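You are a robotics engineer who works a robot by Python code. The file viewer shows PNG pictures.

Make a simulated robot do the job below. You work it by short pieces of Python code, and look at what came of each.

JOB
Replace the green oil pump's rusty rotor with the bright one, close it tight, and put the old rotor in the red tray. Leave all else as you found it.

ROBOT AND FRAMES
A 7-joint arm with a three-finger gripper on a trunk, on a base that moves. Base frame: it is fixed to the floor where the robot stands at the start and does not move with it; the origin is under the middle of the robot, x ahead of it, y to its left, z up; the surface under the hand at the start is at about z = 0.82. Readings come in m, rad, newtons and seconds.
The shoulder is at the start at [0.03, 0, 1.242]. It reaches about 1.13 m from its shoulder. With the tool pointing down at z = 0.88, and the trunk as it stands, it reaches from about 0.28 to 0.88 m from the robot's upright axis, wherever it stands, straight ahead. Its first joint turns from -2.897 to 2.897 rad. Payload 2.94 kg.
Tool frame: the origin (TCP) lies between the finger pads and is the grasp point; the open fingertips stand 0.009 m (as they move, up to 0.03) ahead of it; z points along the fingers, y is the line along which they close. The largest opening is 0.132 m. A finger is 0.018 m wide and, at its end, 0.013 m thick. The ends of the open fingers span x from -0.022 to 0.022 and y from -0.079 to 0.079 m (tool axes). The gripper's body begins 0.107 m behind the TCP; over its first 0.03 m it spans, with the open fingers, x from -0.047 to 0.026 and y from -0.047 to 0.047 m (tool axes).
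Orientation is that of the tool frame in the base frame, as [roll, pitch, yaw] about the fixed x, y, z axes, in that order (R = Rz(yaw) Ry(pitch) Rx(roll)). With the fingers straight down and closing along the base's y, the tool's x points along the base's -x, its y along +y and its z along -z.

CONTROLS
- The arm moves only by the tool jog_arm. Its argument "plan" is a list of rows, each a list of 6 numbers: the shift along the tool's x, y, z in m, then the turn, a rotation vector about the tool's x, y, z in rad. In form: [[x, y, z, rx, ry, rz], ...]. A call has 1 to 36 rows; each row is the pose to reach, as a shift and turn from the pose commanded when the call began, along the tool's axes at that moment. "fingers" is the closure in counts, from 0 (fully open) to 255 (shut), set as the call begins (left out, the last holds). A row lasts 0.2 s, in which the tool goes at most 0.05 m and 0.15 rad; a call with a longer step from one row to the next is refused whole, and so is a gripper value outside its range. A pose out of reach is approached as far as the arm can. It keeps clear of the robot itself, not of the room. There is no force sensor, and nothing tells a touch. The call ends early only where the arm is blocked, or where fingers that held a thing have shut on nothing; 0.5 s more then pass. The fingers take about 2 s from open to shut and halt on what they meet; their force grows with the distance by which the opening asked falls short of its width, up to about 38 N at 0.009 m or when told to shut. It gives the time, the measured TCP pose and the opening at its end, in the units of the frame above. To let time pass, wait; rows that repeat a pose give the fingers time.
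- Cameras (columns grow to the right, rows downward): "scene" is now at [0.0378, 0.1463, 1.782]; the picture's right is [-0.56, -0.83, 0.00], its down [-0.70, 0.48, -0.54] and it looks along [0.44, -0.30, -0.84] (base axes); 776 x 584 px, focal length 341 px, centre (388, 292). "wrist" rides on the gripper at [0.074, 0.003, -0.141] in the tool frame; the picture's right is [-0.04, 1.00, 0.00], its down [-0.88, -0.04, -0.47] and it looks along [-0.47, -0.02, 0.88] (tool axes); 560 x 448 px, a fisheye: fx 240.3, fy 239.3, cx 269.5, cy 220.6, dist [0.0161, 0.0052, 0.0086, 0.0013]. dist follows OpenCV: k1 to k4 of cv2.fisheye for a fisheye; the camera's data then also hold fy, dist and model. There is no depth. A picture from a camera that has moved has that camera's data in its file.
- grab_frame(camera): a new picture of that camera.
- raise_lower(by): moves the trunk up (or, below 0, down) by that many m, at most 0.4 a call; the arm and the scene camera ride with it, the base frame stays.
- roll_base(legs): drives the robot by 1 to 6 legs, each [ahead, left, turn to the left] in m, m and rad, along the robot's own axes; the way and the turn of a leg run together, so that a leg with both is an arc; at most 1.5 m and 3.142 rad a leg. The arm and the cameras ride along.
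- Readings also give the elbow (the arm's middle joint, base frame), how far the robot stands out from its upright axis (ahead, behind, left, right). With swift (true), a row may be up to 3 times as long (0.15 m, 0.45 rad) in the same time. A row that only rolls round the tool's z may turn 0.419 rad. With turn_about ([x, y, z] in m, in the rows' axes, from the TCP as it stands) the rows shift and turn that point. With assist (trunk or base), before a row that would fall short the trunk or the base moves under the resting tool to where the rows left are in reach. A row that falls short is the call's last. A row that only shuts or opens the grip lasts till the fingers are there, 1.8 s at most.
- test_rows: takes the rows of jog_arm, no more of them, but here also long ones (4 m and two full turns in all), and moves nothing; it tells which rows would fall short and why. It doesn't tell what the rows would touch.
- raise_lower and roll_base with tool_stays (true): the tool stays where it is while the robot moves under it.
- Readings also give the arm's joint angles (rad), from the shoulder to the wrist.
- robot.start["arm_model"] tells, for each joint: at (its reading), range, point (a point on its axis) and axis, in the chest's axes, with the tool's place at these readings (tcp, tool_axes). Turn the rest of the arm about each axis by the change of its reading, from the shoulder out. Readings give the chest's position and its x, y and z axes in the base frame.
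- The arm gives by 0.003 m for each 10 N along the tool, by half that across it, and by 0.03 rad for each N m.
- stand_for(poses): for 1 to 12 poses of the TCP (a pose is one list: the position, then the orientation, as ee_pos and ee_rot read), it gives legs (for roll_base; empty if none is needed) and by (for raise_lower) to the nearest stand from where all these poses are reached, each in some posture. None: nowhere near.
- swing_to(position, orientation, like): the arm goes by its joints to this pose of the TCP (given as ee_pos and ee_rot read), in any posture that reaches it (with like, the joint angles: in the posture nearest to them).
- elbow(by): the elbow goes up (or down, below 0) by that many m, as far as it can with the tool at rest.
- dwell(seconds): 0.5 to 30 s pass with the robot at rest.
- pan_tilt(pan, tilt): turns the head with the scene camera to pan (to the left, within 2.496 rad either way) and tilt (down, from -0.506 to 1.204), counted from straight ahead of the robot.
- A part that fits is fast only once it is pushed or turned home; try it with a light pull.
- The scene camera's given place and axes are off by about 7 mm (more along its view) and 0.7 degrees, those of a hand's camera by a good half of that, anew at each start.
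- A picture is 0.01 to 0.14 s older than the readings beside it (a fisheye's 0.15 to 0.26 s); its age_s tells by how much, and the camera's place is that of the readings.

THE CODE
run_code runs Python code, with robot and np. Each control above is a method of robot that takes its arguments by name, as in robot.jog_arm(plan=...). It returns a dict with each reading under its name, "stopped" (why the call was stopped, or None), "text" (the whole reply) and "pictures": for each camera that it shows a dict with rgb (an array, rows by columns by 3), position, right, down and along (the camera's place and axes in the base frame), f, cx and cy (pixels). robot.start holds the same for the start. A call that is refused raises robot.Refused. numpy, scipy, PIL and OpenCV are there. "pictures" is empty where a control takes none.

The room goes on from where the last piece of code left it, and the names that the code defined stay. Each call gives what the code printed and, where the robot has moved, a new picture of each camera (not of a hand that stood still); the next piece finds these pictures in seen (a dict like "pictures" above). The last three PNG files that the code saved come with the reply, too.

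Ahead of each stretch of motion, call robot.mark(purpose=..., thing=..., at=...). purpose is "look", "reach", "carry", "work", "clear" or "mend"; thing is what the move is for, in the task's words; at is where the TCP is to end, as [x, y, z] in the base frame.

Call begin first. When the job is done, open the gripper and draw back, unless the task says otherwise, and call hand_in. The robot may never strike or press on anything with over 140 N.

Request:
begin()

```text
The code runs in /workdir/runs/start0.
time: 0.0
ee_pos: [0.4641, -0.2688, 1.0332]
ee_rot: [3.139, 0.0, 3.141]
grip_width: 0.132
joint angles: [0.562, 0.229, 0.447, 1.817, 0.002, 0.646, -0.564]
elbow: [0.2209, -0.1158, 1.6106]
trunk travel left (down, up): [-0.306, 0.234]
robot x, y, heading: [-0.0004, -0.0, 0.0]
stands out: [0.529, 0.27, 0.27, 0.359]
chest position: [0.0045, -0.0006, 1.2413]
chest axes: [[1.0, 0.0, -0.0038], [0.0, 1.0, 0.0011], [0.0038, -0.0011, 1.0]]
head pan, tilt: [-0.599, 1.002]
at 0 s; pictures: scene, wrist
```

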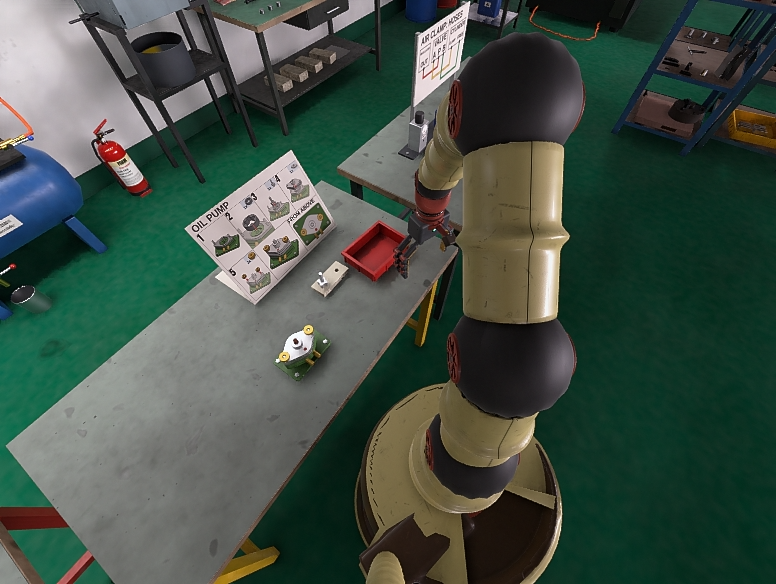

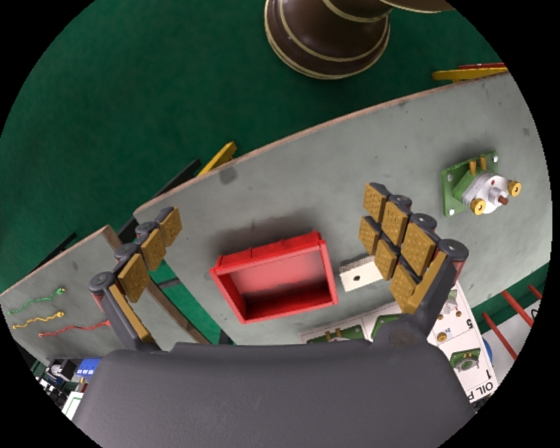

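```python
from PIL import Image
import cv2
print(robot.start.keys())
P=robot.start['pictures']
for k,v in P.items():
    print(k,{a:b for a,b in v.items() if a!='rgb'})
print(robot.start['arm_model'])
def crop(img,x0,y0,x1,y1,s,name):
    Image.fromarray(img[y0:y1,x0:x1]).resize(((x1-x0)*s,(y1-y0)*s),Image.LANCZOS).save(name)
crop(P['scene']['rgb'],175,140,345,310,6,'a.png')
crop(P['scene']['rgb'],260,240,380,390,7,'b.png')
crop(P['wrist']['rgb'],420,130,540,240,8,'c.png')
```

```text
dict_keys(['stopped', 'text', 'time', 'ee_pos', 'ee_rot', 'grip_width', 'joint angles', 'elbow', 'trunk travel left (down, up)', 'robot x, y, heading', 'stands out', 'chest position', 'chest axes', 'head pan, tilt', 'pictures', 'arm_model'])
scene {'position': array([0.0378, 0.1463, 1.782 ]), 'right': array([-0.5641, -0.8257,  0.0012]), 'down': array([-0.6978,  0.4758, -0.5355]), 'along': array([ 0.4416, -0.3029, -0.8446]), 'f': 341.2, 'cx': 388.0, 'cy': 292.0, 'age_s': 0.019}
wrist {'position': array([ 0.3883, -0.2685,  1.1752]), 'right': array([ 4.390e-02,  9.991e-01, -2.000e-04]), 'down': array([ 0.8788, -0.0385,  0.4756]), 'along': array([ 0.4752, -0.021 , -0.8796]), 'f': 240.3, 'cx': 269.5, 'cy': 220.6, 'fy': 239.3, 'dist': array([0.0161, 0.0052, 0.0086, 0.0013]), 'model': 'fisheye', 'age_s': 0.21}
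{'at': [0.562, 0.22811, 0.44733, 1.81724, 0.00244, 0.64612, -0.56409], 'range': [[-2.86234, 2.86234], [-1.46608, 2.05949], [-0.45379, 1.65806], [0.03491, 2.56563], [-2.86234, 2.86234], [-2.00713, 2.00713], [-3.00197, 3.00197]], 'point': [[0.026, 0.0012, -0.1768], [0.0253, 0.0014, 0.0012], [0.0673, -0.0253, 0.2192], [0.2125, -0.117, 0.3683], [0.3083, -0.1772, 0.2886], [0.4527, -0.2679, 0.0656], [0.4532, -0.268, -0.0044]], 'axis': [[0.0038, -0.0011, -1.0], [0.5329, 0.8462, 0.0011], [0.5329, 0.8462, 0.0011], [0.5329, 0.8462, 0.0011], [0.5142, -0.3229, -0.7945], [0.5346, 0.8451, 0.0026], [0.0067, -0.0012, -1.0]], 'slides': [False, False, False, False, False, False, False], 'tcp': [0.4545, -0.2682, -0.2024], 'tool_axes': [[-1.0, 0.0, -0.0067], [0.0, 1.0, -0.0012], [0.0067, -0.0012, -1.0]]}
at 0 s; pictures: a.png, b.png, c.png
```

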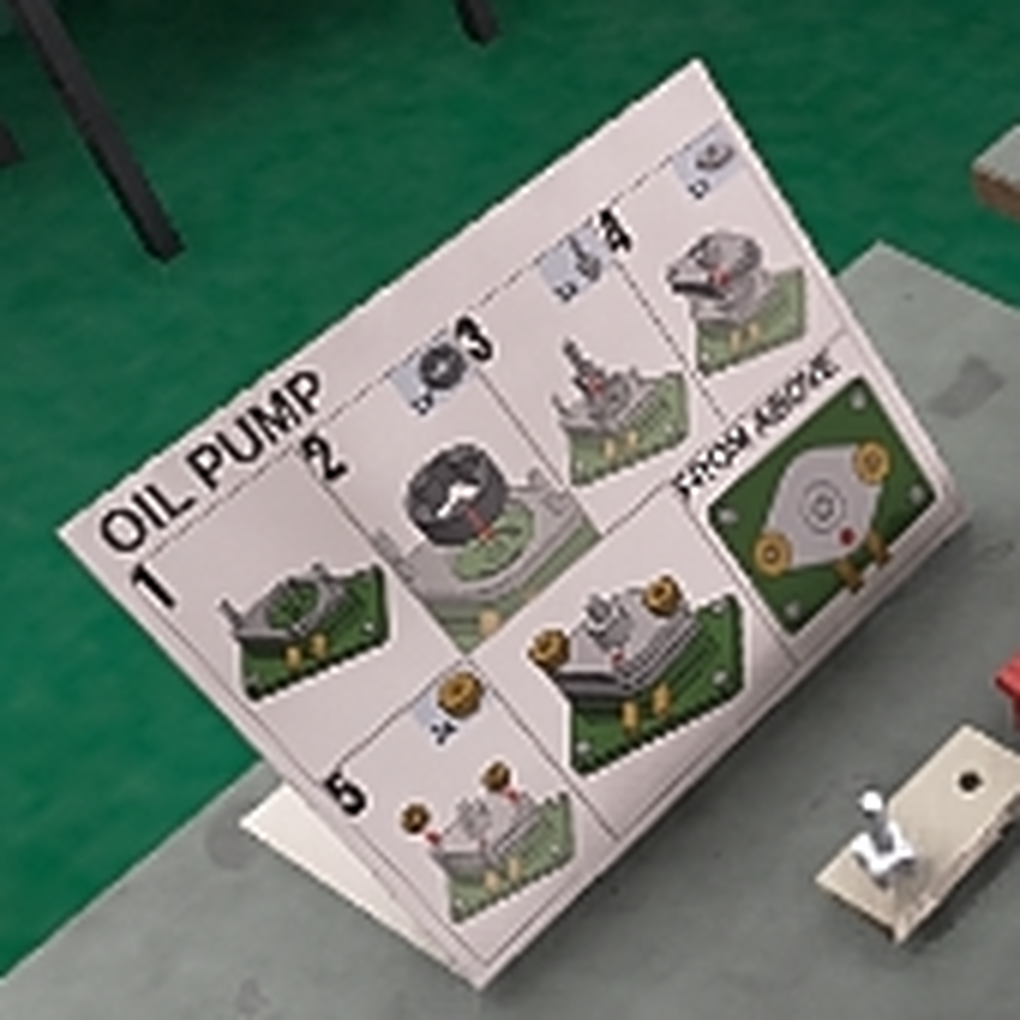

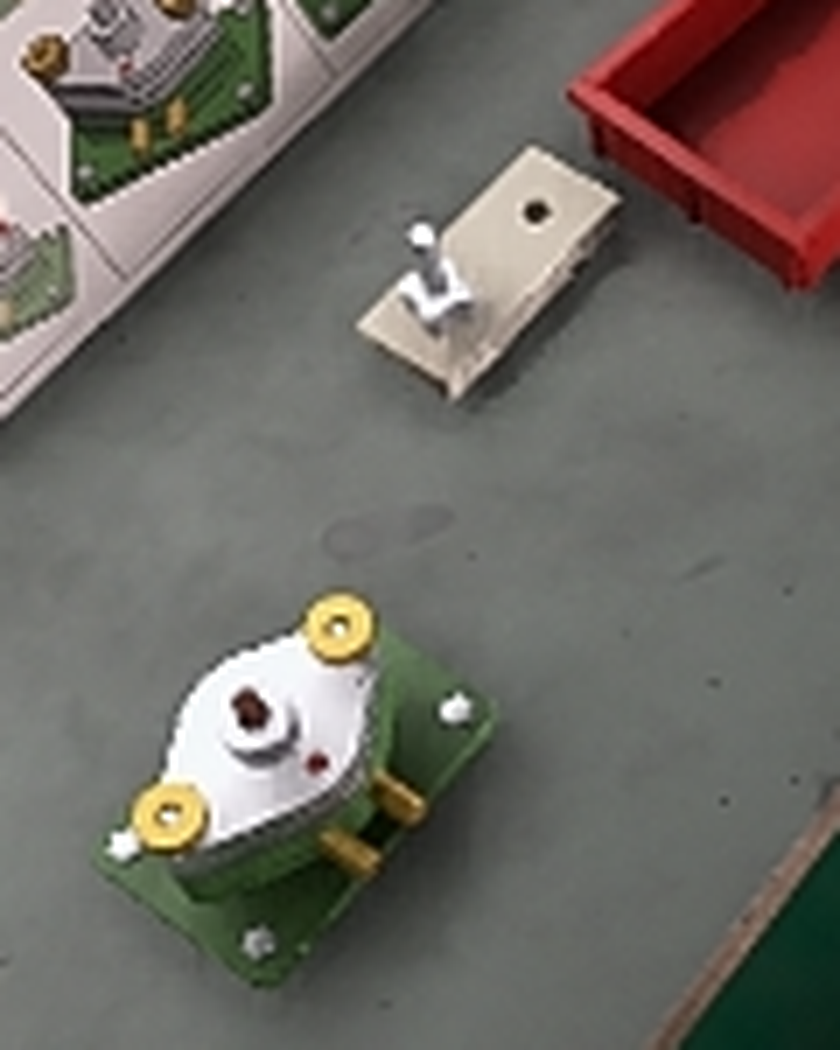

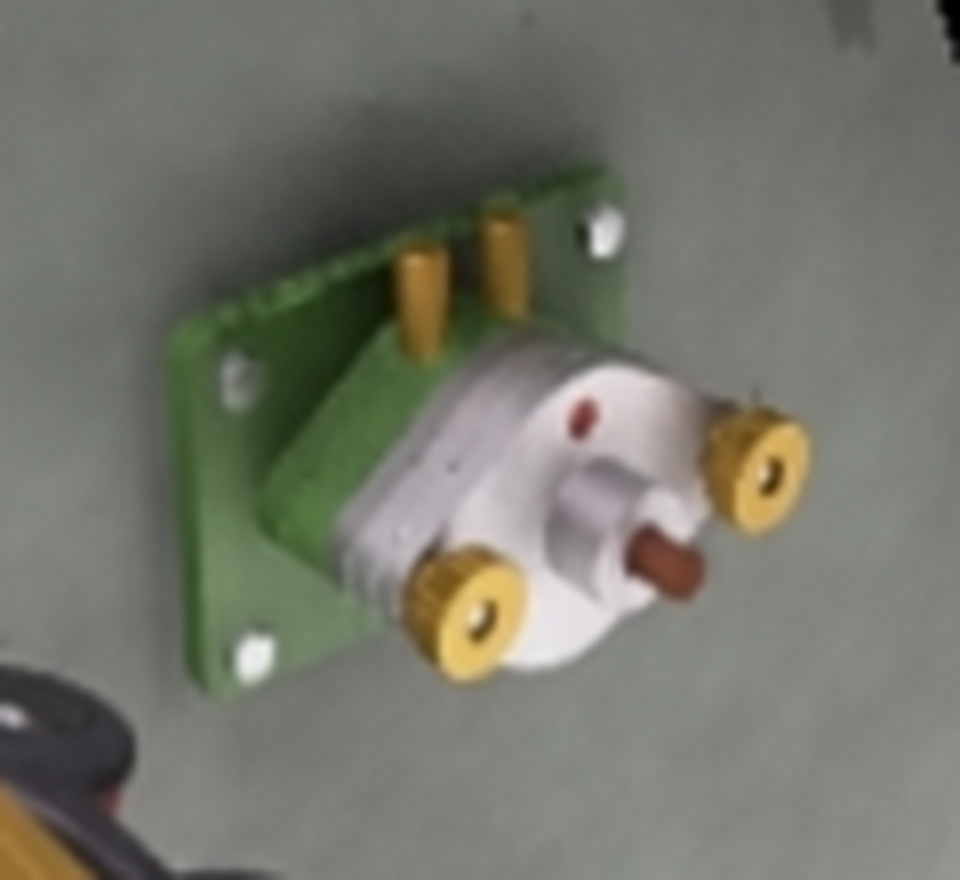

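```python
from scipy.spatial.transform import Rotation as Rot
from scipy.optimize import least_squares
np.set_printoptions(precision=4,suppress=True,linewidth=150)
def camR(c): 
    M=np.stack([c['right'],c['down'],c['along']],1)
    U,S,Vt=np.linalg.svd(M); return U@Vt
def ray(c,u,v):
    if c.get('model')=='fisheye':
        x=(u-c['cx'])/c['f']; y=(v-c['cy'])/c['fy']; td=np.hypot(x,y); t=td; k=c['dist']
        for _ in range(20):
            t=td/(1+k[0]*t**2+k[1]*t**4+k[2]*t**6+k[3]*t**8)
        d=np.array([np.sin(t)*x/max(td,1e-9),np.sin(t)*y/max(td,1e-9),np.cos(t)])
    else:
        d=np.array([(u-c['cx'])/c['f'],(v-c['cy'])/c['f'],1.]); d/=np.linalg.norm(d)
    return np.array(c['position']),camR(c)@d
def proj(c,X):
    X=np.asarray(X,float); p=(X-c['position'])@camR(c)
    if c.get('model')=='fisheye':
        r=np.hypot(p[...,0],p[...,1]); t=np.arctan2(r,p[...,2]); k=c['dist']
        td=t*(1+k[0]*t**2+k[1]*t**4+k[2]*t**6+k[3]*t**8); r=np.maximum(r,1e-12)
        return np.stack([c['cx']+c['f']*td*p[...,0]/r,c['cy']+c['fy']*td*p[...,1]/r],-1)
    return np.stack([c['cx']+c['f']*p[...,0]/p[...,2],c['cy']+c['f']*p[...,1]/p[...,2]],-1)
def onz(c,u,v,z):
    o,d=ray(c,u,v); return o+d*(z-o[2])/d[2]
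def tri(obs):
    A=np.zeros((3,3));b=np.zeros(3);rs=[]
    for c,u,v in obs:
        o,d=ray(c,u,v); M=np.eye(3)-np.outer(d,d); A+=M; b+=M@o; rs.append((o,M))
    X=np.linalg.solve(A,b); return X,[round(float(np.linalg.norm(M@(X-o))),4) for o,M in rs]
S0=P['scene'];W0=P['wrist']
def sb(x,y): return (S0,260+x/7-.5,240+y/7-.5)
def wc(x,y): return (W0,420+x/8-.5,130+y/8-.5)
pts={'nutR':(sb(339,627),wc(480,620)),'nutL':(sb(169,815),wc(768,473)),'shaft':(sb(245,700),wc(685,572)),'dot':(sb(318,763),wc(583,418)),'boltNR':(sb(456,709),wc(238,381)),'boltNL':(sb(258,941),wc(603,231))}
for k,o in pts.items(): print(k,*tri(o))
for k,(x,y) in {'b1':(358,325),'b2':(532,145),'b3':(622,200),'b4':(452,388),'hole':(537,211),'rot':(437,297)}.items(): print(k,onz(*sb(x,y),0.84))
for u,v in [(342,254),(379,220),(377,277),(8,444),(321,181),(203,584),(256,304),(216,277),(337,226)]: print(u,v,onz(S0,u,v,0.82),onz(S0,u,v,0.86))
src=np.float32([[175+58/6,140+530/6],[175+697/6,140+58/6],[175+970/6,140+520/6],[175+482/6,140+990/6]])-.5
H=cv2.getPerspectiveTransform(src,np.float32([[0,0],[1200,0],[1200,850],[0,850]]))
Image.fromarray(cv2.warpPerspective(S0['rgb'],H,(1200,850),flags=cv2.INTER_CUBIC)).save('a.png')
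crop(W0['rgb'],280,170,520,410,4,'b.png')
```

```text
nutR [0.5322 0.0894 0.8872] [0.0007, 0.0007]
nutL [0.4956 0.1831 0.8875] [0.0004, 0.0004]
shaft [0.5137 0.1364 0.9046] [0.0002, 0.0002]
dot [0.4899 0.1239 0.8723] [0.0005, 0.0005]
boltNR [0.5041 0.061  0.8185] [0.0006, 0.0006]
boltNL [0.4576 0.179  0.8212] [0.0001, 0.0001]
b1 [0.694  0.0063 0.84  ]
b2 [ 0.741  -0.1146  0.84  ]
b3 [ 0.6868 -0.1342  0.84  ]
b4 [ 0.6381 -0.0135  0.84  ]
hole [ 0.7044 -0.0966  0.84  ]
rot [ 0.6871 -0.0322  0.84  ]
342 254 [ 0.7673 -0.1534  0.82  ] [ 0.737  -0.1409  0.86  ]
379 220 [ 0.8316 -0.3554  0.82  ] [ 0.7986 -0.3345  0.86  ]
377 277 [ 0.6124 -0.2019  0.82  ] [ 0.5885 -0.1874  0.86  ]
8 444 [0.711  0.8814 0.82  ] [0.683  0.8509 0.86  ]
321 181 [ 1.1558 -0.2777  0.82  ] [ 1.1093 -0.2601  0.86  ]
203 584 [0.1487 0.5537 0.82  ] [0.1441 0.5368 0.86  ]
256 304 [0.7452 0.1834 0.82  ] [0.7158 0.1818 0.86  ]
216 277 [0.9237 0.2545 0.82  ] [0.8868 0.25   0.86  ]
337 226 [ 0.8956 -0.2061  0.82  ] [ 0.8599 -0.1915  0.86  ]
at 0 s; pictures: a.png, b.png
```

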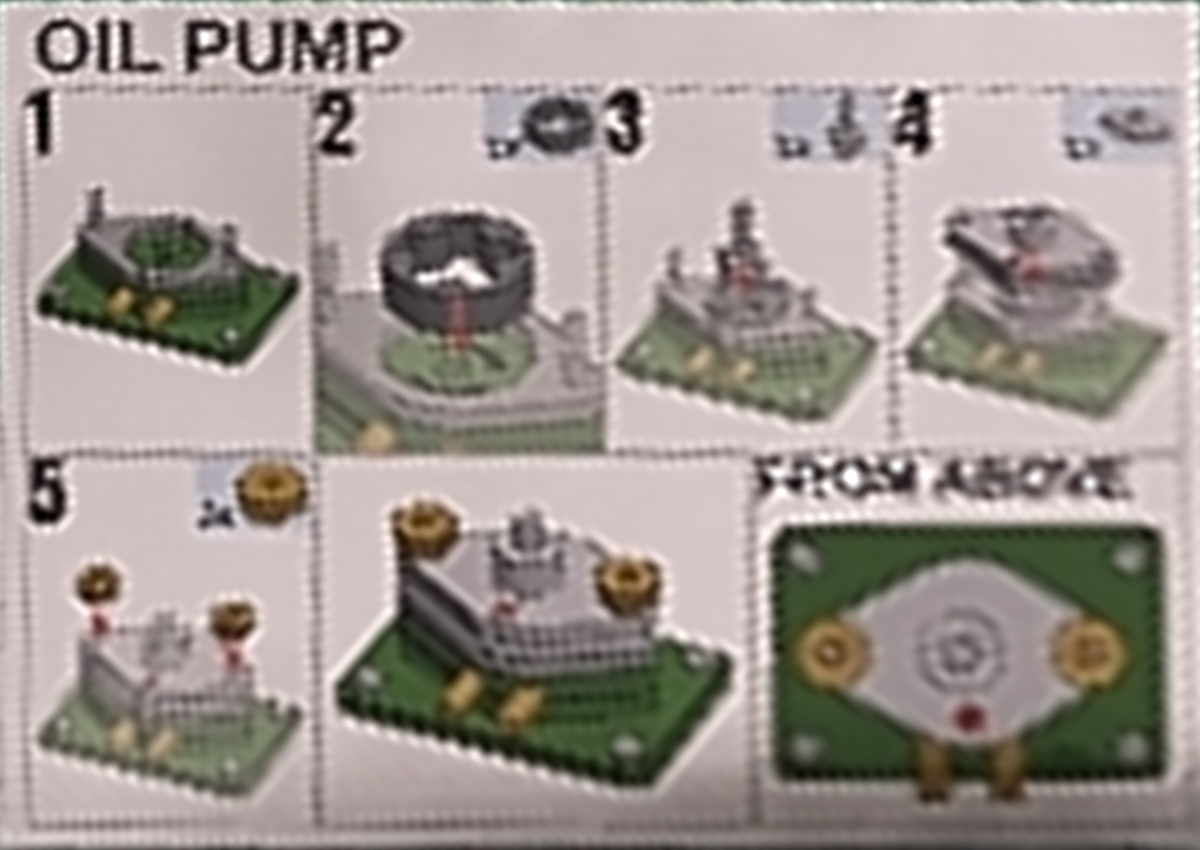

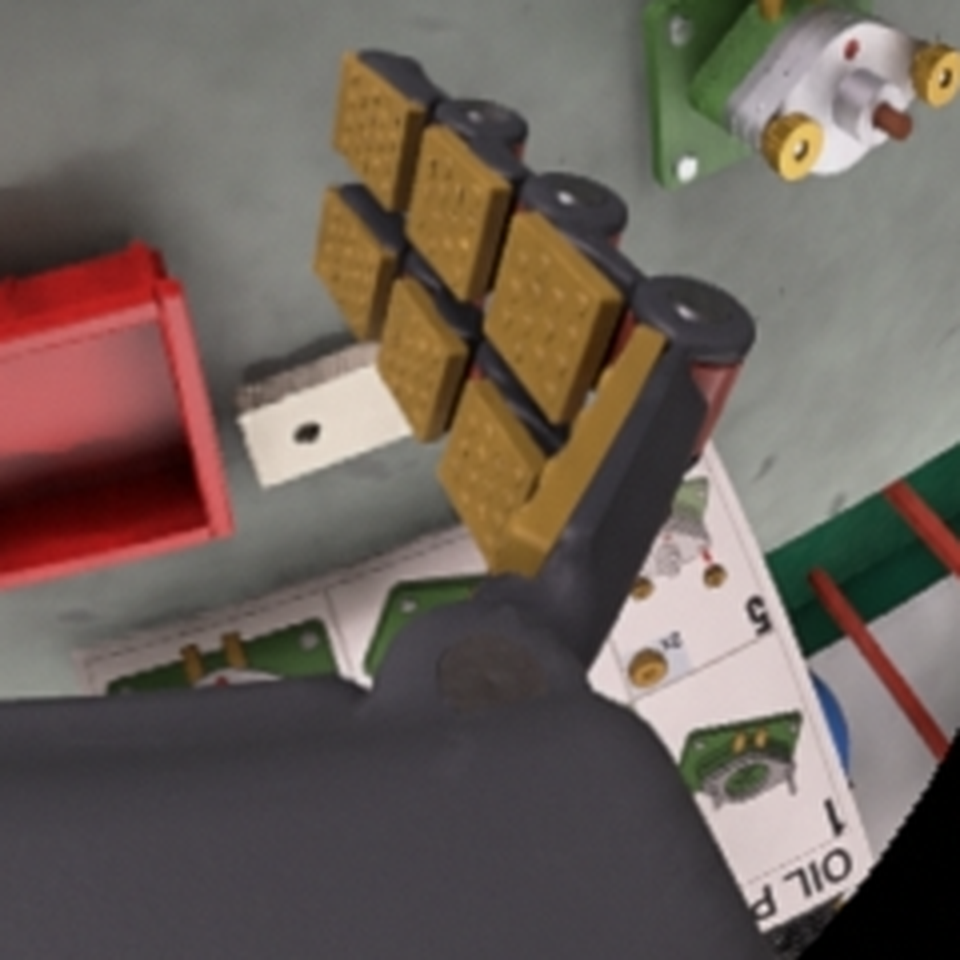

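```python
def Rpsi(psi): return Rot.from_euler('xyz',[np.pi,0,np.pi+np.radians(psi)]).as_matrix()
class St: pass
st=St(); st.p=np.array(robot.start['ee_pos']); st.psi=0.; st.R=Rpsi(0); st.last=robot.start
LOG=[dict(tag='start',r=robot.start)]
def psi_of(r):
    R=Rot.from_euler('xyz',r['ee_rot']).as_matrix(); return np.degrees(np.arctan2(R[1,1],R[0,1]))-90
def show(r):
    print('t',r['time'],'pos',r['ee_pos'],'rot',r['ee_rot'],'w',r['grip_width'],'q',r['joint angles'],'stopped',r['stopped'],'| cmd',st.p,round(st.psi,1))
def rows_for(poses):
    rows=[]
    for p,psi in poses:
        d=st.R.T@(np.array(p)-st.p)
        rows.append([*map(float,d),0.,0.,float(-np.radians(psi-st.psi))])
    return rows
def interp(wps,step=0.04,astep=8.0):
    out=[];p0=st.p.copy();a0=st.psi
    for w in wps:
        p=np.array(w[0],float);a=w[1]; s=w[2] if len(w)>2 else step; sa=w[3] if len(w)>3 else astep
        n=max(1,int(np.ceil(max(np.linalg.norm(p-p0)/s,abs(a-a0)/sa)-1e-9)))
        for i in range(1,n+1): out.append((p0+(p-p0)*i/n,a0+(a-a0)*i/n))
        p0,a0=p,a
    return out
def run(poses,fingers=None,tag='',**kw):
    rows=rows_for(poses)
    if fingers is not None: kw['fingers']=int(fingers)
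    r=robot.jog_arm(plan=rows,**kw)
    st.p=np.array(poses[-1][0],float); st.psi=poses[-1][1]; st.R=Rpsi(st.psi); st.last=r
    LOG.append(dict(tag=tag,r=r,cmd=(st.p.copy(),st.psi)))
    print(len(LOG)-1,tag,end=' ');show(r)
    if r['stopped']: print('!!!',r['text'])
    return r
def go(wps,fingers=None,tag='',step=0.04,astep=8.0,**kw):
    return run(interp(wps,step,astep),fingers,tag,**kw)
robot.mark(purpose='reach',thing="the pump cover's right nut",at=[0.532,0.089,0.905])
r=go([([0.505,-0.02,1.01],-50)],fingers=150,tag='A')
print(r['text'], r['pictures'].keys())
```

```text
1 A t 2.6 pos [0.5013, -0.0172, 1.0141] rot [-3.141, 0.002, 2.271] w 0.0541 q [0.038, 0.169, 0.503, 1.904, -0.003, 0.564, 0.833] stopped None | cmd [ 0.505 -0.02   1.01 ] -50.0
time: 2.6
ee_pos: [0.5013, -0.0172, 1.0141]
ee_rot: [-3.141, 0.002, 2.271]
grip_width: 0.0541
joint angles: [0.038, 0.169, 0.503, 1.904, -0.003, 0.564, 0.833]
elbow: [0.2401, -0.0068, 1.6116]
joints allow a turn about the tool's z of: [2.094, -3.84]
trunk travel left (down, up): [-0.306, 0.234]
robot x, y, heading: [-0.0004, -0.0, 0.0]
stands out: [0.554, 0.27, 0.272, 0.27]
chest position: [0.0051, 0.0026, 1.2406]
chest axes: [[1.0, 0.0001, -0.0039], [-0.0001, 1.0, -0.0008], [0.0039, 0.0008, 1.0]]
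head pan, tilt: [-0.599, 1.002] dict_keys([])
at 3 s; pictures: scene, wrist
```

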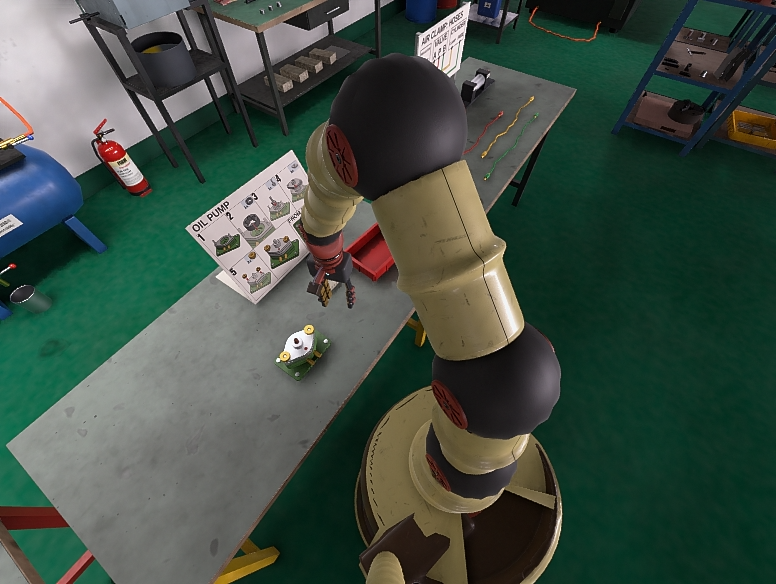

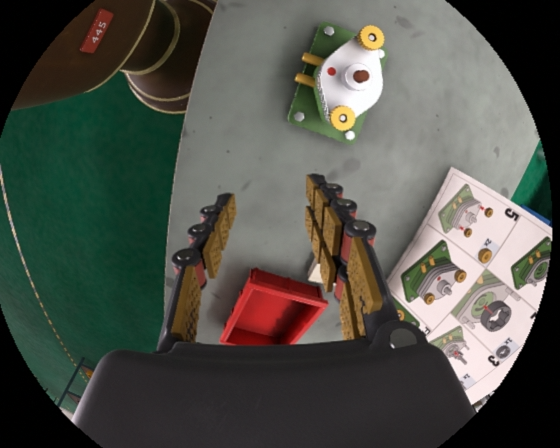

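```python
V={}
def snap(name,scene=False):
    r=robot.grab_frame(camera='wrist'); c=dict(r['pictures']['wrist']); 
    c['r']={k:v for k,v in r.items() if k!='pictures'}; c['cmd']=(st.p.copy(),st.psi); c['last']=st.last; V[name]=c
    if scene:
        V[name+'_s']=robot.grab_frame(camera='scene')['pictures']['scene']
    return c
c=snap('A',True); print(c['r']); print({k:v for k,v in c.items() if k not in('rgb','r','last')}); print({k:v for k,v in seen['wrist'].items() if k!='rgb'})
print(np.abs(c['rgb'].astype(float)-seen['wrist']['rgb']).mean())
crop(c['rgb'],270,10,410,150,7,'a.png')
crop(c['rgb'],150,160,400,360,4,'b.png')
crop(V['A_s']['rgb'],270,220,390,390,6,'c.png')
```

```text
{'stopped': None, 'text': 'taken', 'taken': ''}
{'position': array([0.4549, 0.0413, 1.1559]), 'right': array([ 0.7916,  0.611 , -0.0014]), 'down': array([ 0.5377, -0.6956,  0.4765]), 'along': array([ 0.2902, -0.3779, -0.8792]), 'f': 240.3, 'cx': 269.5, 'cy': 220.6, 'fy': 239.3, 'dist': array([0.0161, 0.0052, 0.0086, 0.0013]), 'model': 'fisheye', 'age_s': 0.21, 'cmd': (array([ 0.505, -0.02 ,  1.01 ]), -50.0)}
{'position': array([0.4549, 0.0413, 1.1559]), 'right': array([ 0.7916,  0.611 , -0.0014]), 'down': array([ 0.5377, -0.6956,  0.4765]), 'along': array([ 0.2902, -0.3779, -0.8792]), 'f': 240.3, 'cx': 269.5, 'cy': 220.6, 'fy': 239.3, 'dist': array([0.0161, 0.0052, 0.0086, 0.0013]), 'model': 'fisheye', 'age_s': 0.21}
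1.4910687712585033
at 3 s; pictures: a.png, b.png, c.png
```

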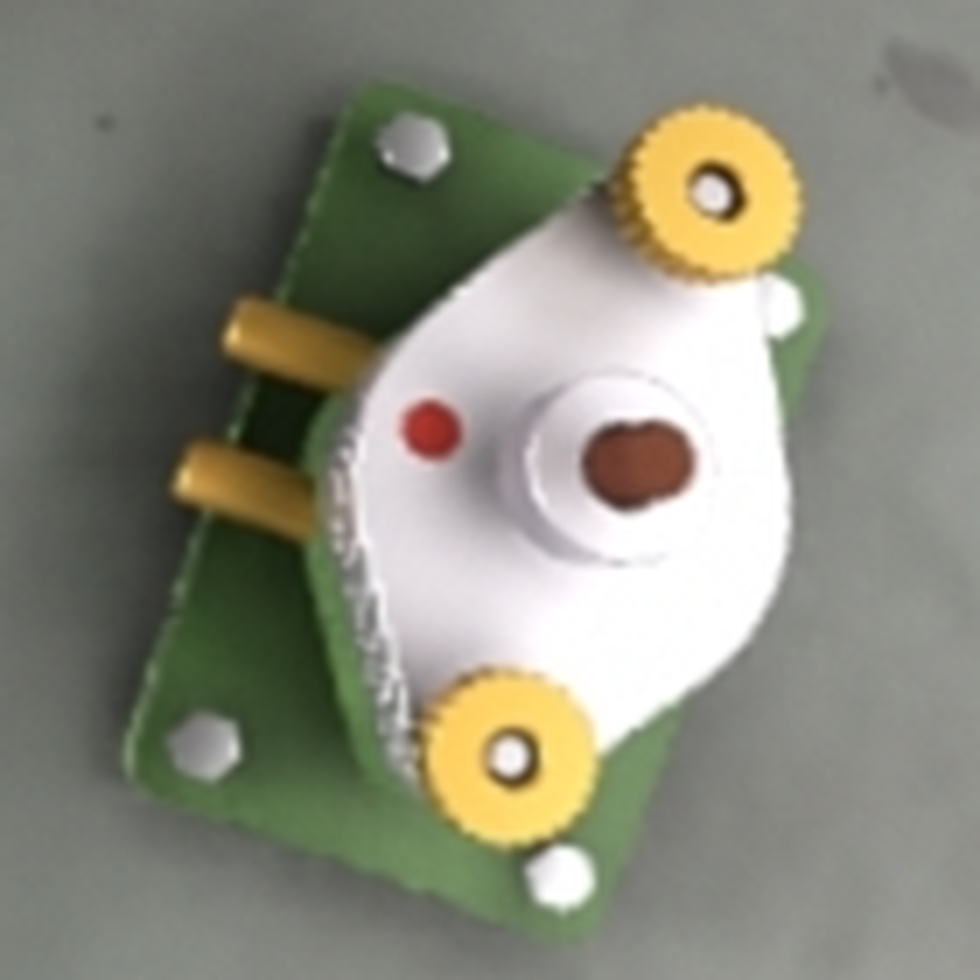

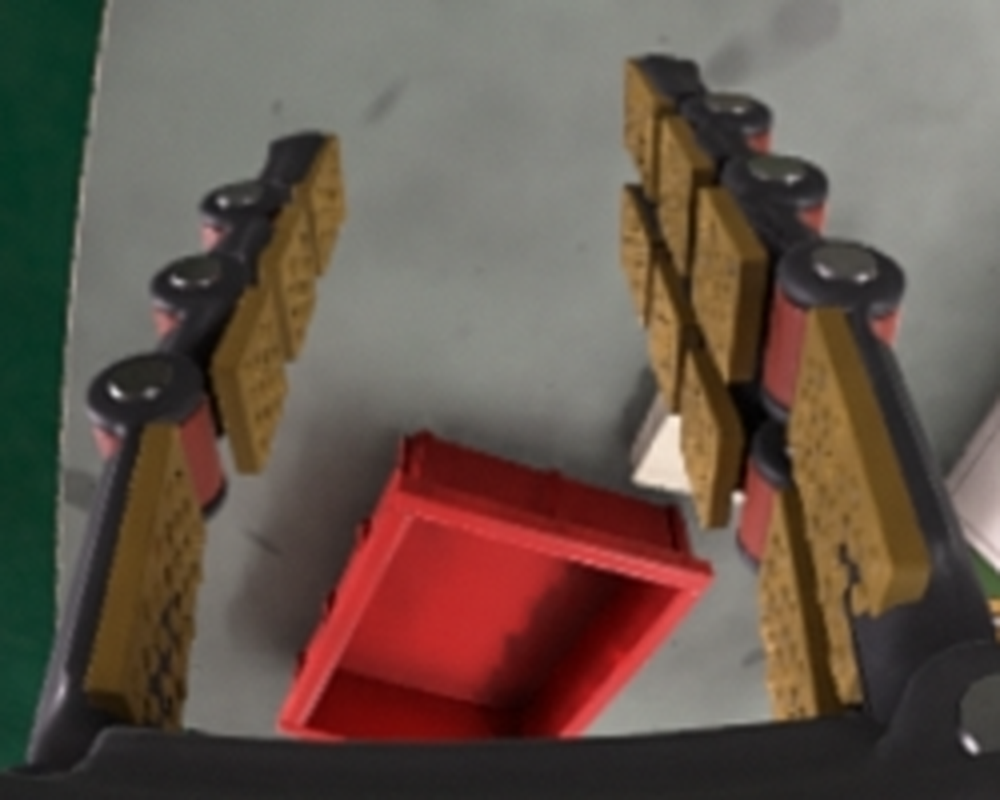

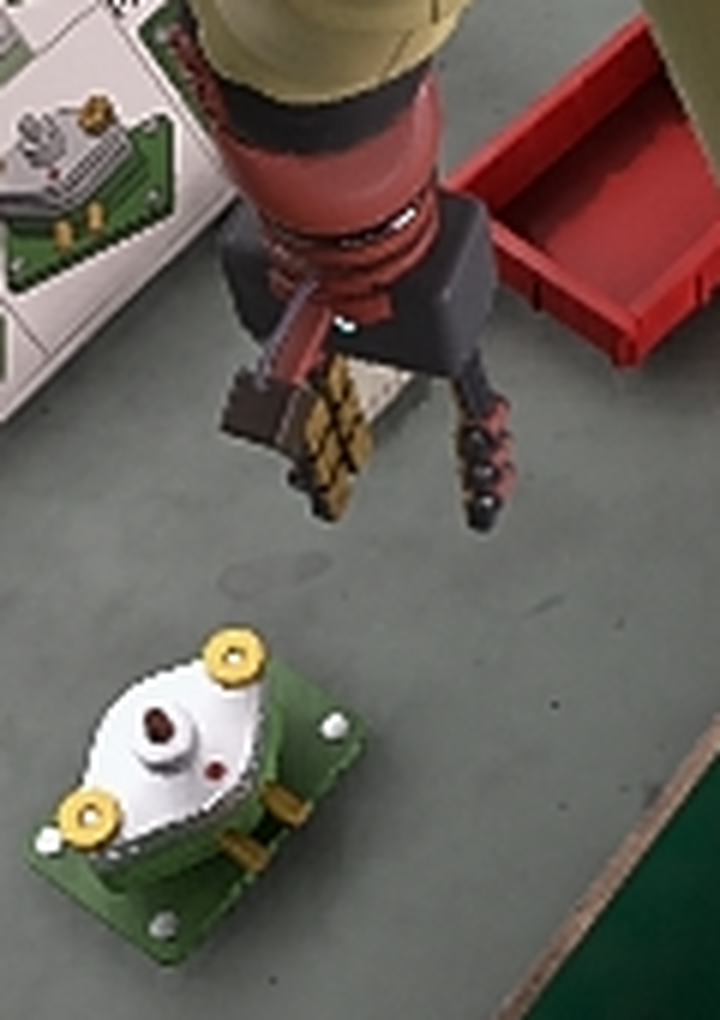

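```python
A=V['A']
def wa(x,y): return (A,270+x/7-.5,10+y/7-.5)
for k,o in {'nutR':wa(511,757),'nutL':wa(716,192),'shaft':wa(657,461),'dot':wa(432,430),'boltNR':wa(205,746),'boltNL':wa(415,146)}.items():
    print(k,*tri([o,pts[k][1]]),*tri([o,*pts[k]]))
AM=robot.start['arm_model']
def fk(r,chest=True):
    q=np.array(r['joint angles'])-AM['at']; R=np.eye(3);t=np.zeros(3)
    for i in range(7):
        a=np.array(AM['axis'][i]);a=a/np.linalg.norm(a);p=np.array(AM['point'][i]);Ri=Rot.from_rotvec(a*q[i]).as_matrix()
        t=t+R@(p-Ri@p);R=R@Ri
    p=R@np.array(AM['tcp'])+t
    if chest: return np.array(r['chest position'])+np.array(r['chest axes']).T@p
    return p
print(fk(robot.start),robot.start['ee_pos'],fk(st.last),st.last['ee_pos'])
st.p=np.array(st.last['ee_pos'])
r=go([([0.527,0.07,0.975],-100)],tag='B')
print(fk(r))
c=snap('B',True)
```

```text
nutR [0.5265 0.0772 0.8973] [0.0013, 0.0013] [0.5295 0.0844 0.8898] [0.0062, 0.0052, 0.002]
nutL [0.4918 0.1696 0.8964] [0.0009, 0.0009] [0.4943 0.1797 0.8874] [0.0052, 0.0034, 0.0024]
shaft [0.5089 0.1234 0.9132] [0.0007, 0.0007] [0.5121 0.1321 0.9053] [0.0059, 0.0045, 0.0018]
dot [0.4859 0.1114 0.8824] [0.0011, 0.0011] [0.4879 0.1194 0.8741] [0.0058, 0.0046, 0.0022]
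boltNR [0.498  0.049  0.8313] [0.0013, 0.0013] [0.5005 0.0554 0.824 ] [0.0066, 0.0063, 0.0012]
boltNL [0.4542 0.1659 0.8319] [0.0013, 0.0013] [0.4556 0.175  0.8228] [0.0056, 0.0042, 0.0019]
[ 0.4583 -0.2687  1.0366] [0.4641, -0.2688, 1.0332] [ 0.4961 -0.0145  1.0169] [0.5013, -0.0172, 1.0141]
2 B t 4.4 pos [0.5254, 0.0668, 0.9734] rot [-3.136, 0.003, 1.394] w 0.0541 q [-0.131, 0.286, 0.527, 1.806, 0.003, 0.524, 1.874] stopped None | cmd [0.527 0.07  0.975] -100.0
[0.5225 0.0665 0.975 ]
at 4 s; pictures: scene, wrist
```

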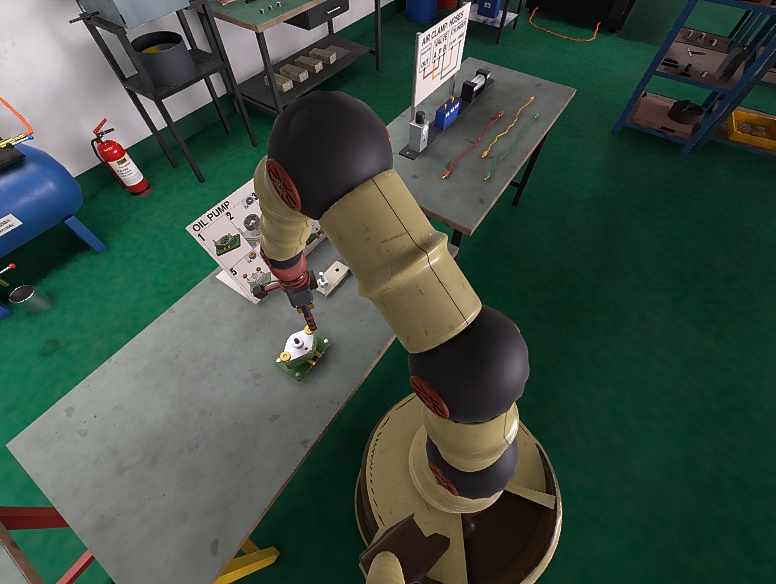

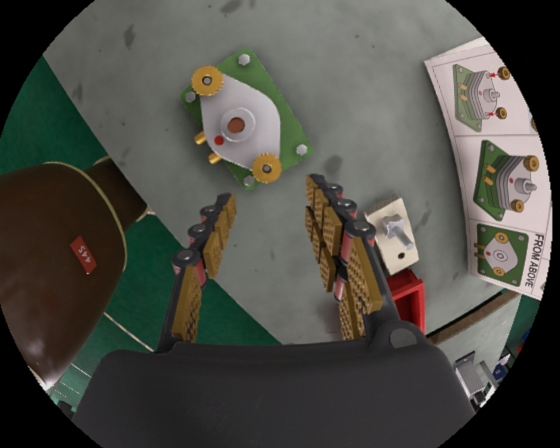

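```python
print(st.last['text'])
B=V['B']
for c,r in [(W0,robot.start),(A,LOG[1]['r']),(B,LOG[2]['r'])]:
    R=Rot.from_euler('xyz',r['ee_rot']).as_matrix()
    print(R.T@(c['position']-r['ee_pos']), Rot.from_matrix(R.T@camR(c)).as_rotvec(), fk(r,False), r['chest position'],r['chest axes'][2])
for k in (S0,V['A_s'],V['B_s']): print(k['position'],k['along'],k['right'])
crop(B['rgb'],170,40,320,200,6,'a.png')
crop(B['rgb'],350,185,440,285,10,'b.png')
crop(B['rgb'],420,40,560,300,4,'c.png')
```

```text
time: 4.4
ee_pos: [0.5254, 0.0668, 0.9734]
ee_rot: [-3.136, 0.003, 1.394]
grip_width: 0.0541
joint angles: [-0.131, 0.286, 0.527, 1.806, 0.003, 0.524, 1.874]
elbow: [0.2797, 0.0295, 1.5811]
joints allow a turn about the tool's z of: [1.047, -4.887]
trunk travel left (down, up): [-0.306, 0.234]
robot x, y, heading: [-0.0004, -0.0, 0.0]
stands out: [0.584, 0.27, 0.274, 0.27]
chest position: [0.0059, 0.0008, 1.2415]
chest axes: [[1.0, -0.0001, -0.0046], [0.0, 1.0, -0.0017], [0.0046, 0.0017, 1.0]]
head pan, tilt: [-0.599, 1.002]
[ 0.0758  0.0006 -0.142 ] [-0.3802 -0.4014  1.5771] [ 0.4546 -0.2683 -0.2026] [0.0045, -0.0006, 1.2413] [0.0038, -0.0011, 1.0]
[ 0.0744  0.0021 -0.142 ] [-0.3809 -0.3989  1.5773] [ 0.4919 -0.017  -0.2218] [0.0051, 0.0026, 1.2406] [0.0039, 0.0008, 1.0]
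[ 0.0737  0.0043 -0.1388] [-0.3814 -0.3971  1.5757] [ 0.5178  0.0662 -0.264 ] [0.0059, 0.0008, 1.2415] [0.0046, 0.0017, 1.0]
[0.0378 0.1463 1.782 ] [ 0.4416 -0.3029 -0.8446] [-0.5641 -0.8257  0.0012]
[0.0381 0.1497 1.7817] [ 0.4415 -0.3044 -0.8441] [-0.564  -0.8258  0.0028]
[0.0394 0.1513 1.7815] [ 0.4408 -0.3053 -0.8441] [-0.5641 -0.8257  0.004 ]
at 4 s; pictures: a.png, b.png, c.png
```

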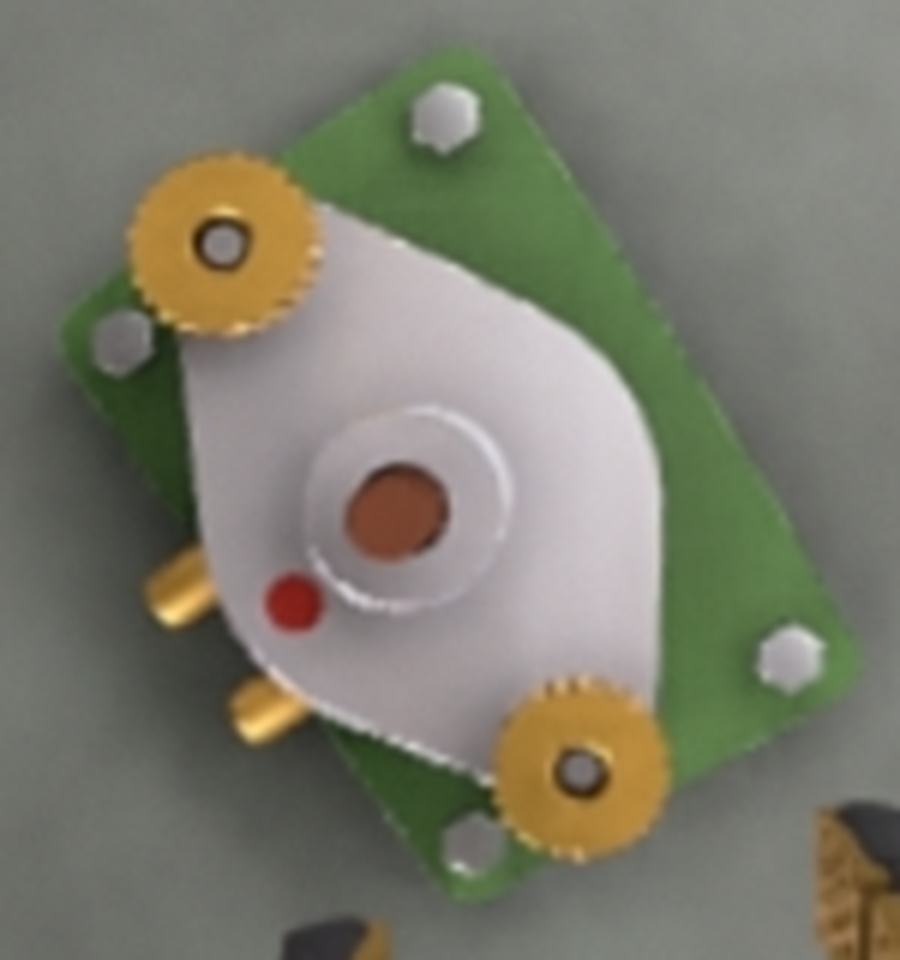

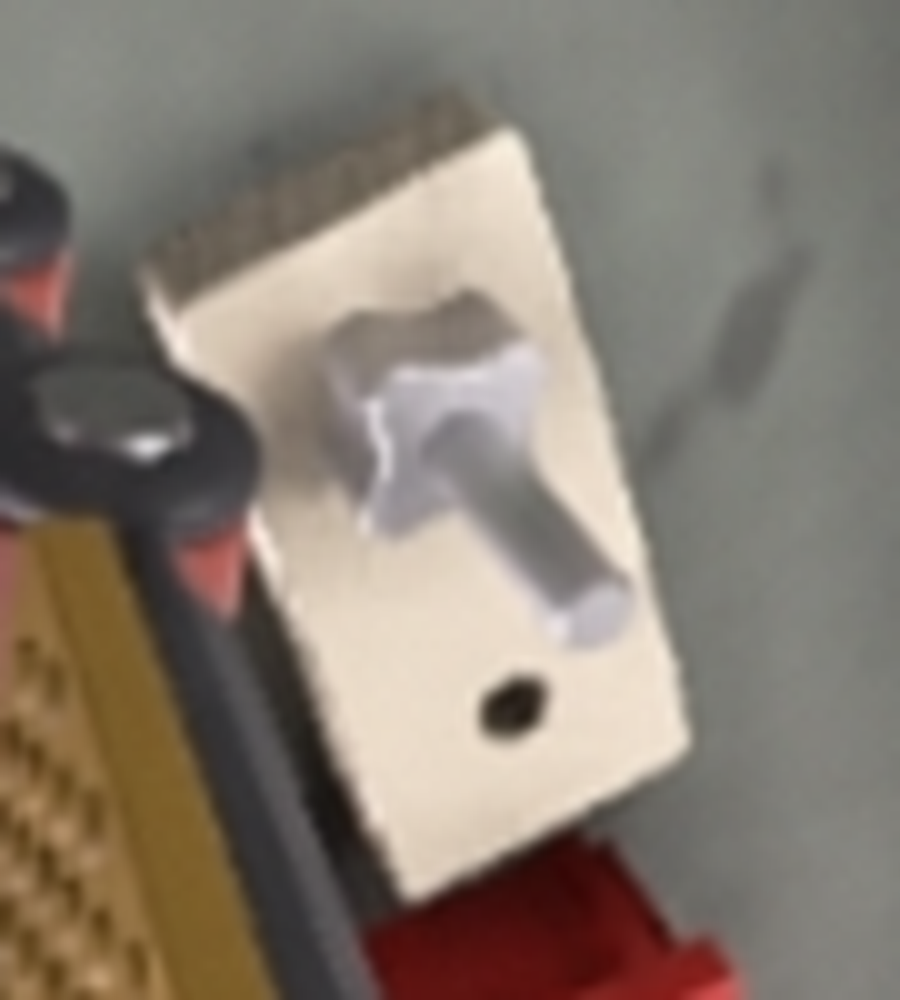

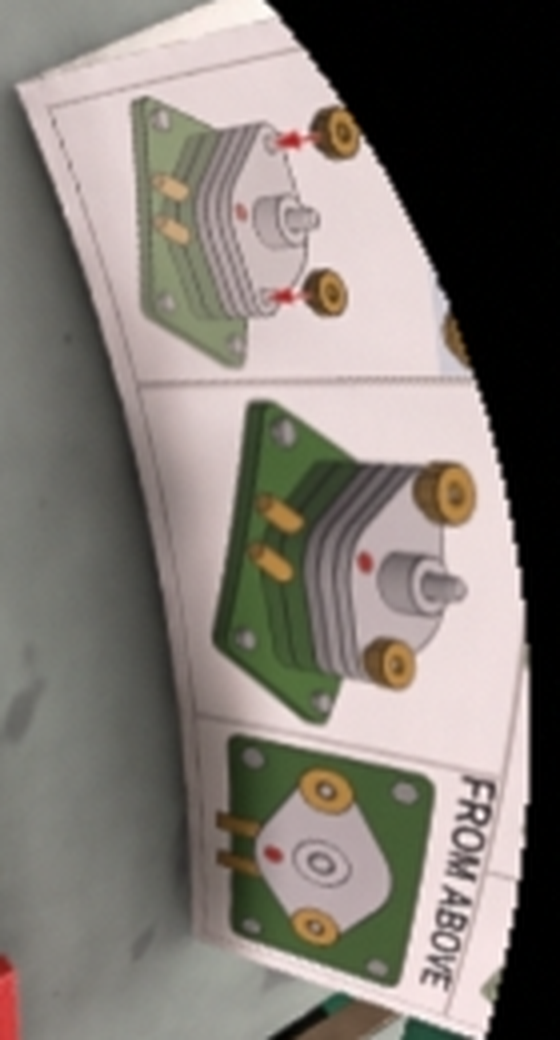

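```python
V['0']=W0
Rtc0=Rot.from_rotvec([-0.3808,-0.3991,1.5767]).as_matrix(); ttc0=np.array([0.074,0.003,-0.141])
def tool_of(c):
    R=camR(c)@Rtc0.T; return c['position']-R@ttc0,R
cum={'0':np.zeros(3),'A':np.array([0.0409,0.2488,-0.0232]),'B':np.array([0.0666,0.336,-0.0623])}
for k in cum:
    p,R=tool_of(V[k]); print(k,p,p-cum[k],R[:,2])
def px(x0,y0,s): return lambda x,y:(x0+x/s-.5,y0+y/s-.5)
f0=px(420,130,8);fa=px(270,10,7);fb=px(170,40,6);fb2=px(350,185,10);f02=px(280,170,4)
OBS={'studR':{'0':f0(478,616),'A':fa(509,757),'B':fb(580,772)},
'studL':{'0':f0(765,470),'A':fa(712,193),'B':fb(223,244)},
'shaft':{'0':f0(686,572),'A':fa(657,461),'B':fb(390,517)},
'dot':{'0':f0(583,418),'A':fa(432,430),'B':fb(295,602)},
'bNR':{'0':f0(240,381),'A':fa(205,746),'B':fb(473,845)},
'bNL':{'0':f0(605,231),'A':fa(416,146),'B':fb(122,343)},
'bFR':{'0':f0(255,657),'A':fa(561,878),'B':fb(791,659)},
'hole':{'0':f02(307,432),'B':fb2(513,708)},
'brd':{'0':f02(263,487),'B':fb2(692,752)},
}
for k,o in OBS.items(): print(k,*tri([(V[n],*uv) for n,uv in o.items()]))
crop(W0['rgb'],80,170,200,330,6,'a.png')
crop(W0['rgb'],350,170,470,330,6,'b.png')
def topdown(c,z,x0,x1,y0,y1,res):
    xs=np.arange(x1,x0,-res); ys=np.arange(y1,y0,-res)
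    X=np.stack([*np.meshgrid(xs,ys,indexing='ij'),np.full((len(xs),len(ys)),z)],-1)
    uv=proj(c,X).astype(np.float32)
    return cv2.remap(c['rgb'],uv[...,0],uv[...,1],cv2.INTER_CUBIC)
Image.fromarray(np.vstack([topdown(V[k],0.82,0.3,0.95,-0.45,0.55,0.001) for k in '0AB'])).save('c.png')
```

```text
0 [ 0.4624 -0.2715  1.0343] [ 0.4624 -0.2715  1.0343] [ 0.001   0.0009 -1.    ]
A [ 0.5004 -0.0175  1.015 ] [ 0.4595 -0.2663  1.0382] [ 0.001  -0.0017 -1.    ]
B [0.5269 0.0664 0.9712] [ 0.4603 -0.2696  1.0335] [-0.0046 -0.0015 -1.    ]
studR [0.5264 0.0783 0.8951] [0.0014, 0.0012, 0.0011]
studL [0.4924 0.1716 0.8932] [0.0009, 0.0015, 0.0009]
shaft [0.5096 0.1252 0.9115] [0.0008, 0.0014, 0.0008]
dot [0.4863 0.1133 0.8803] [0.0014, 0.0016, 0.001]
bNR [0.4973 0.05   0.831 ] [0.0021, 0.0009, 0.002]
bNL [0.4544 0.168  0.8302] [0.0013, 0.0016, 0.0008]
bFR [0.5671 0.0758 0.833 ] [0.0015, 0.0007, 0.0011]
hole [ 0.7012 -0.1124  0.8388] [0.0026, 0.0026]
brd [ 0.7363 -0.1304  0.8404] [0.0021, 0.0021]
at 4 s; pictures: a.png, b.png, c.png
```

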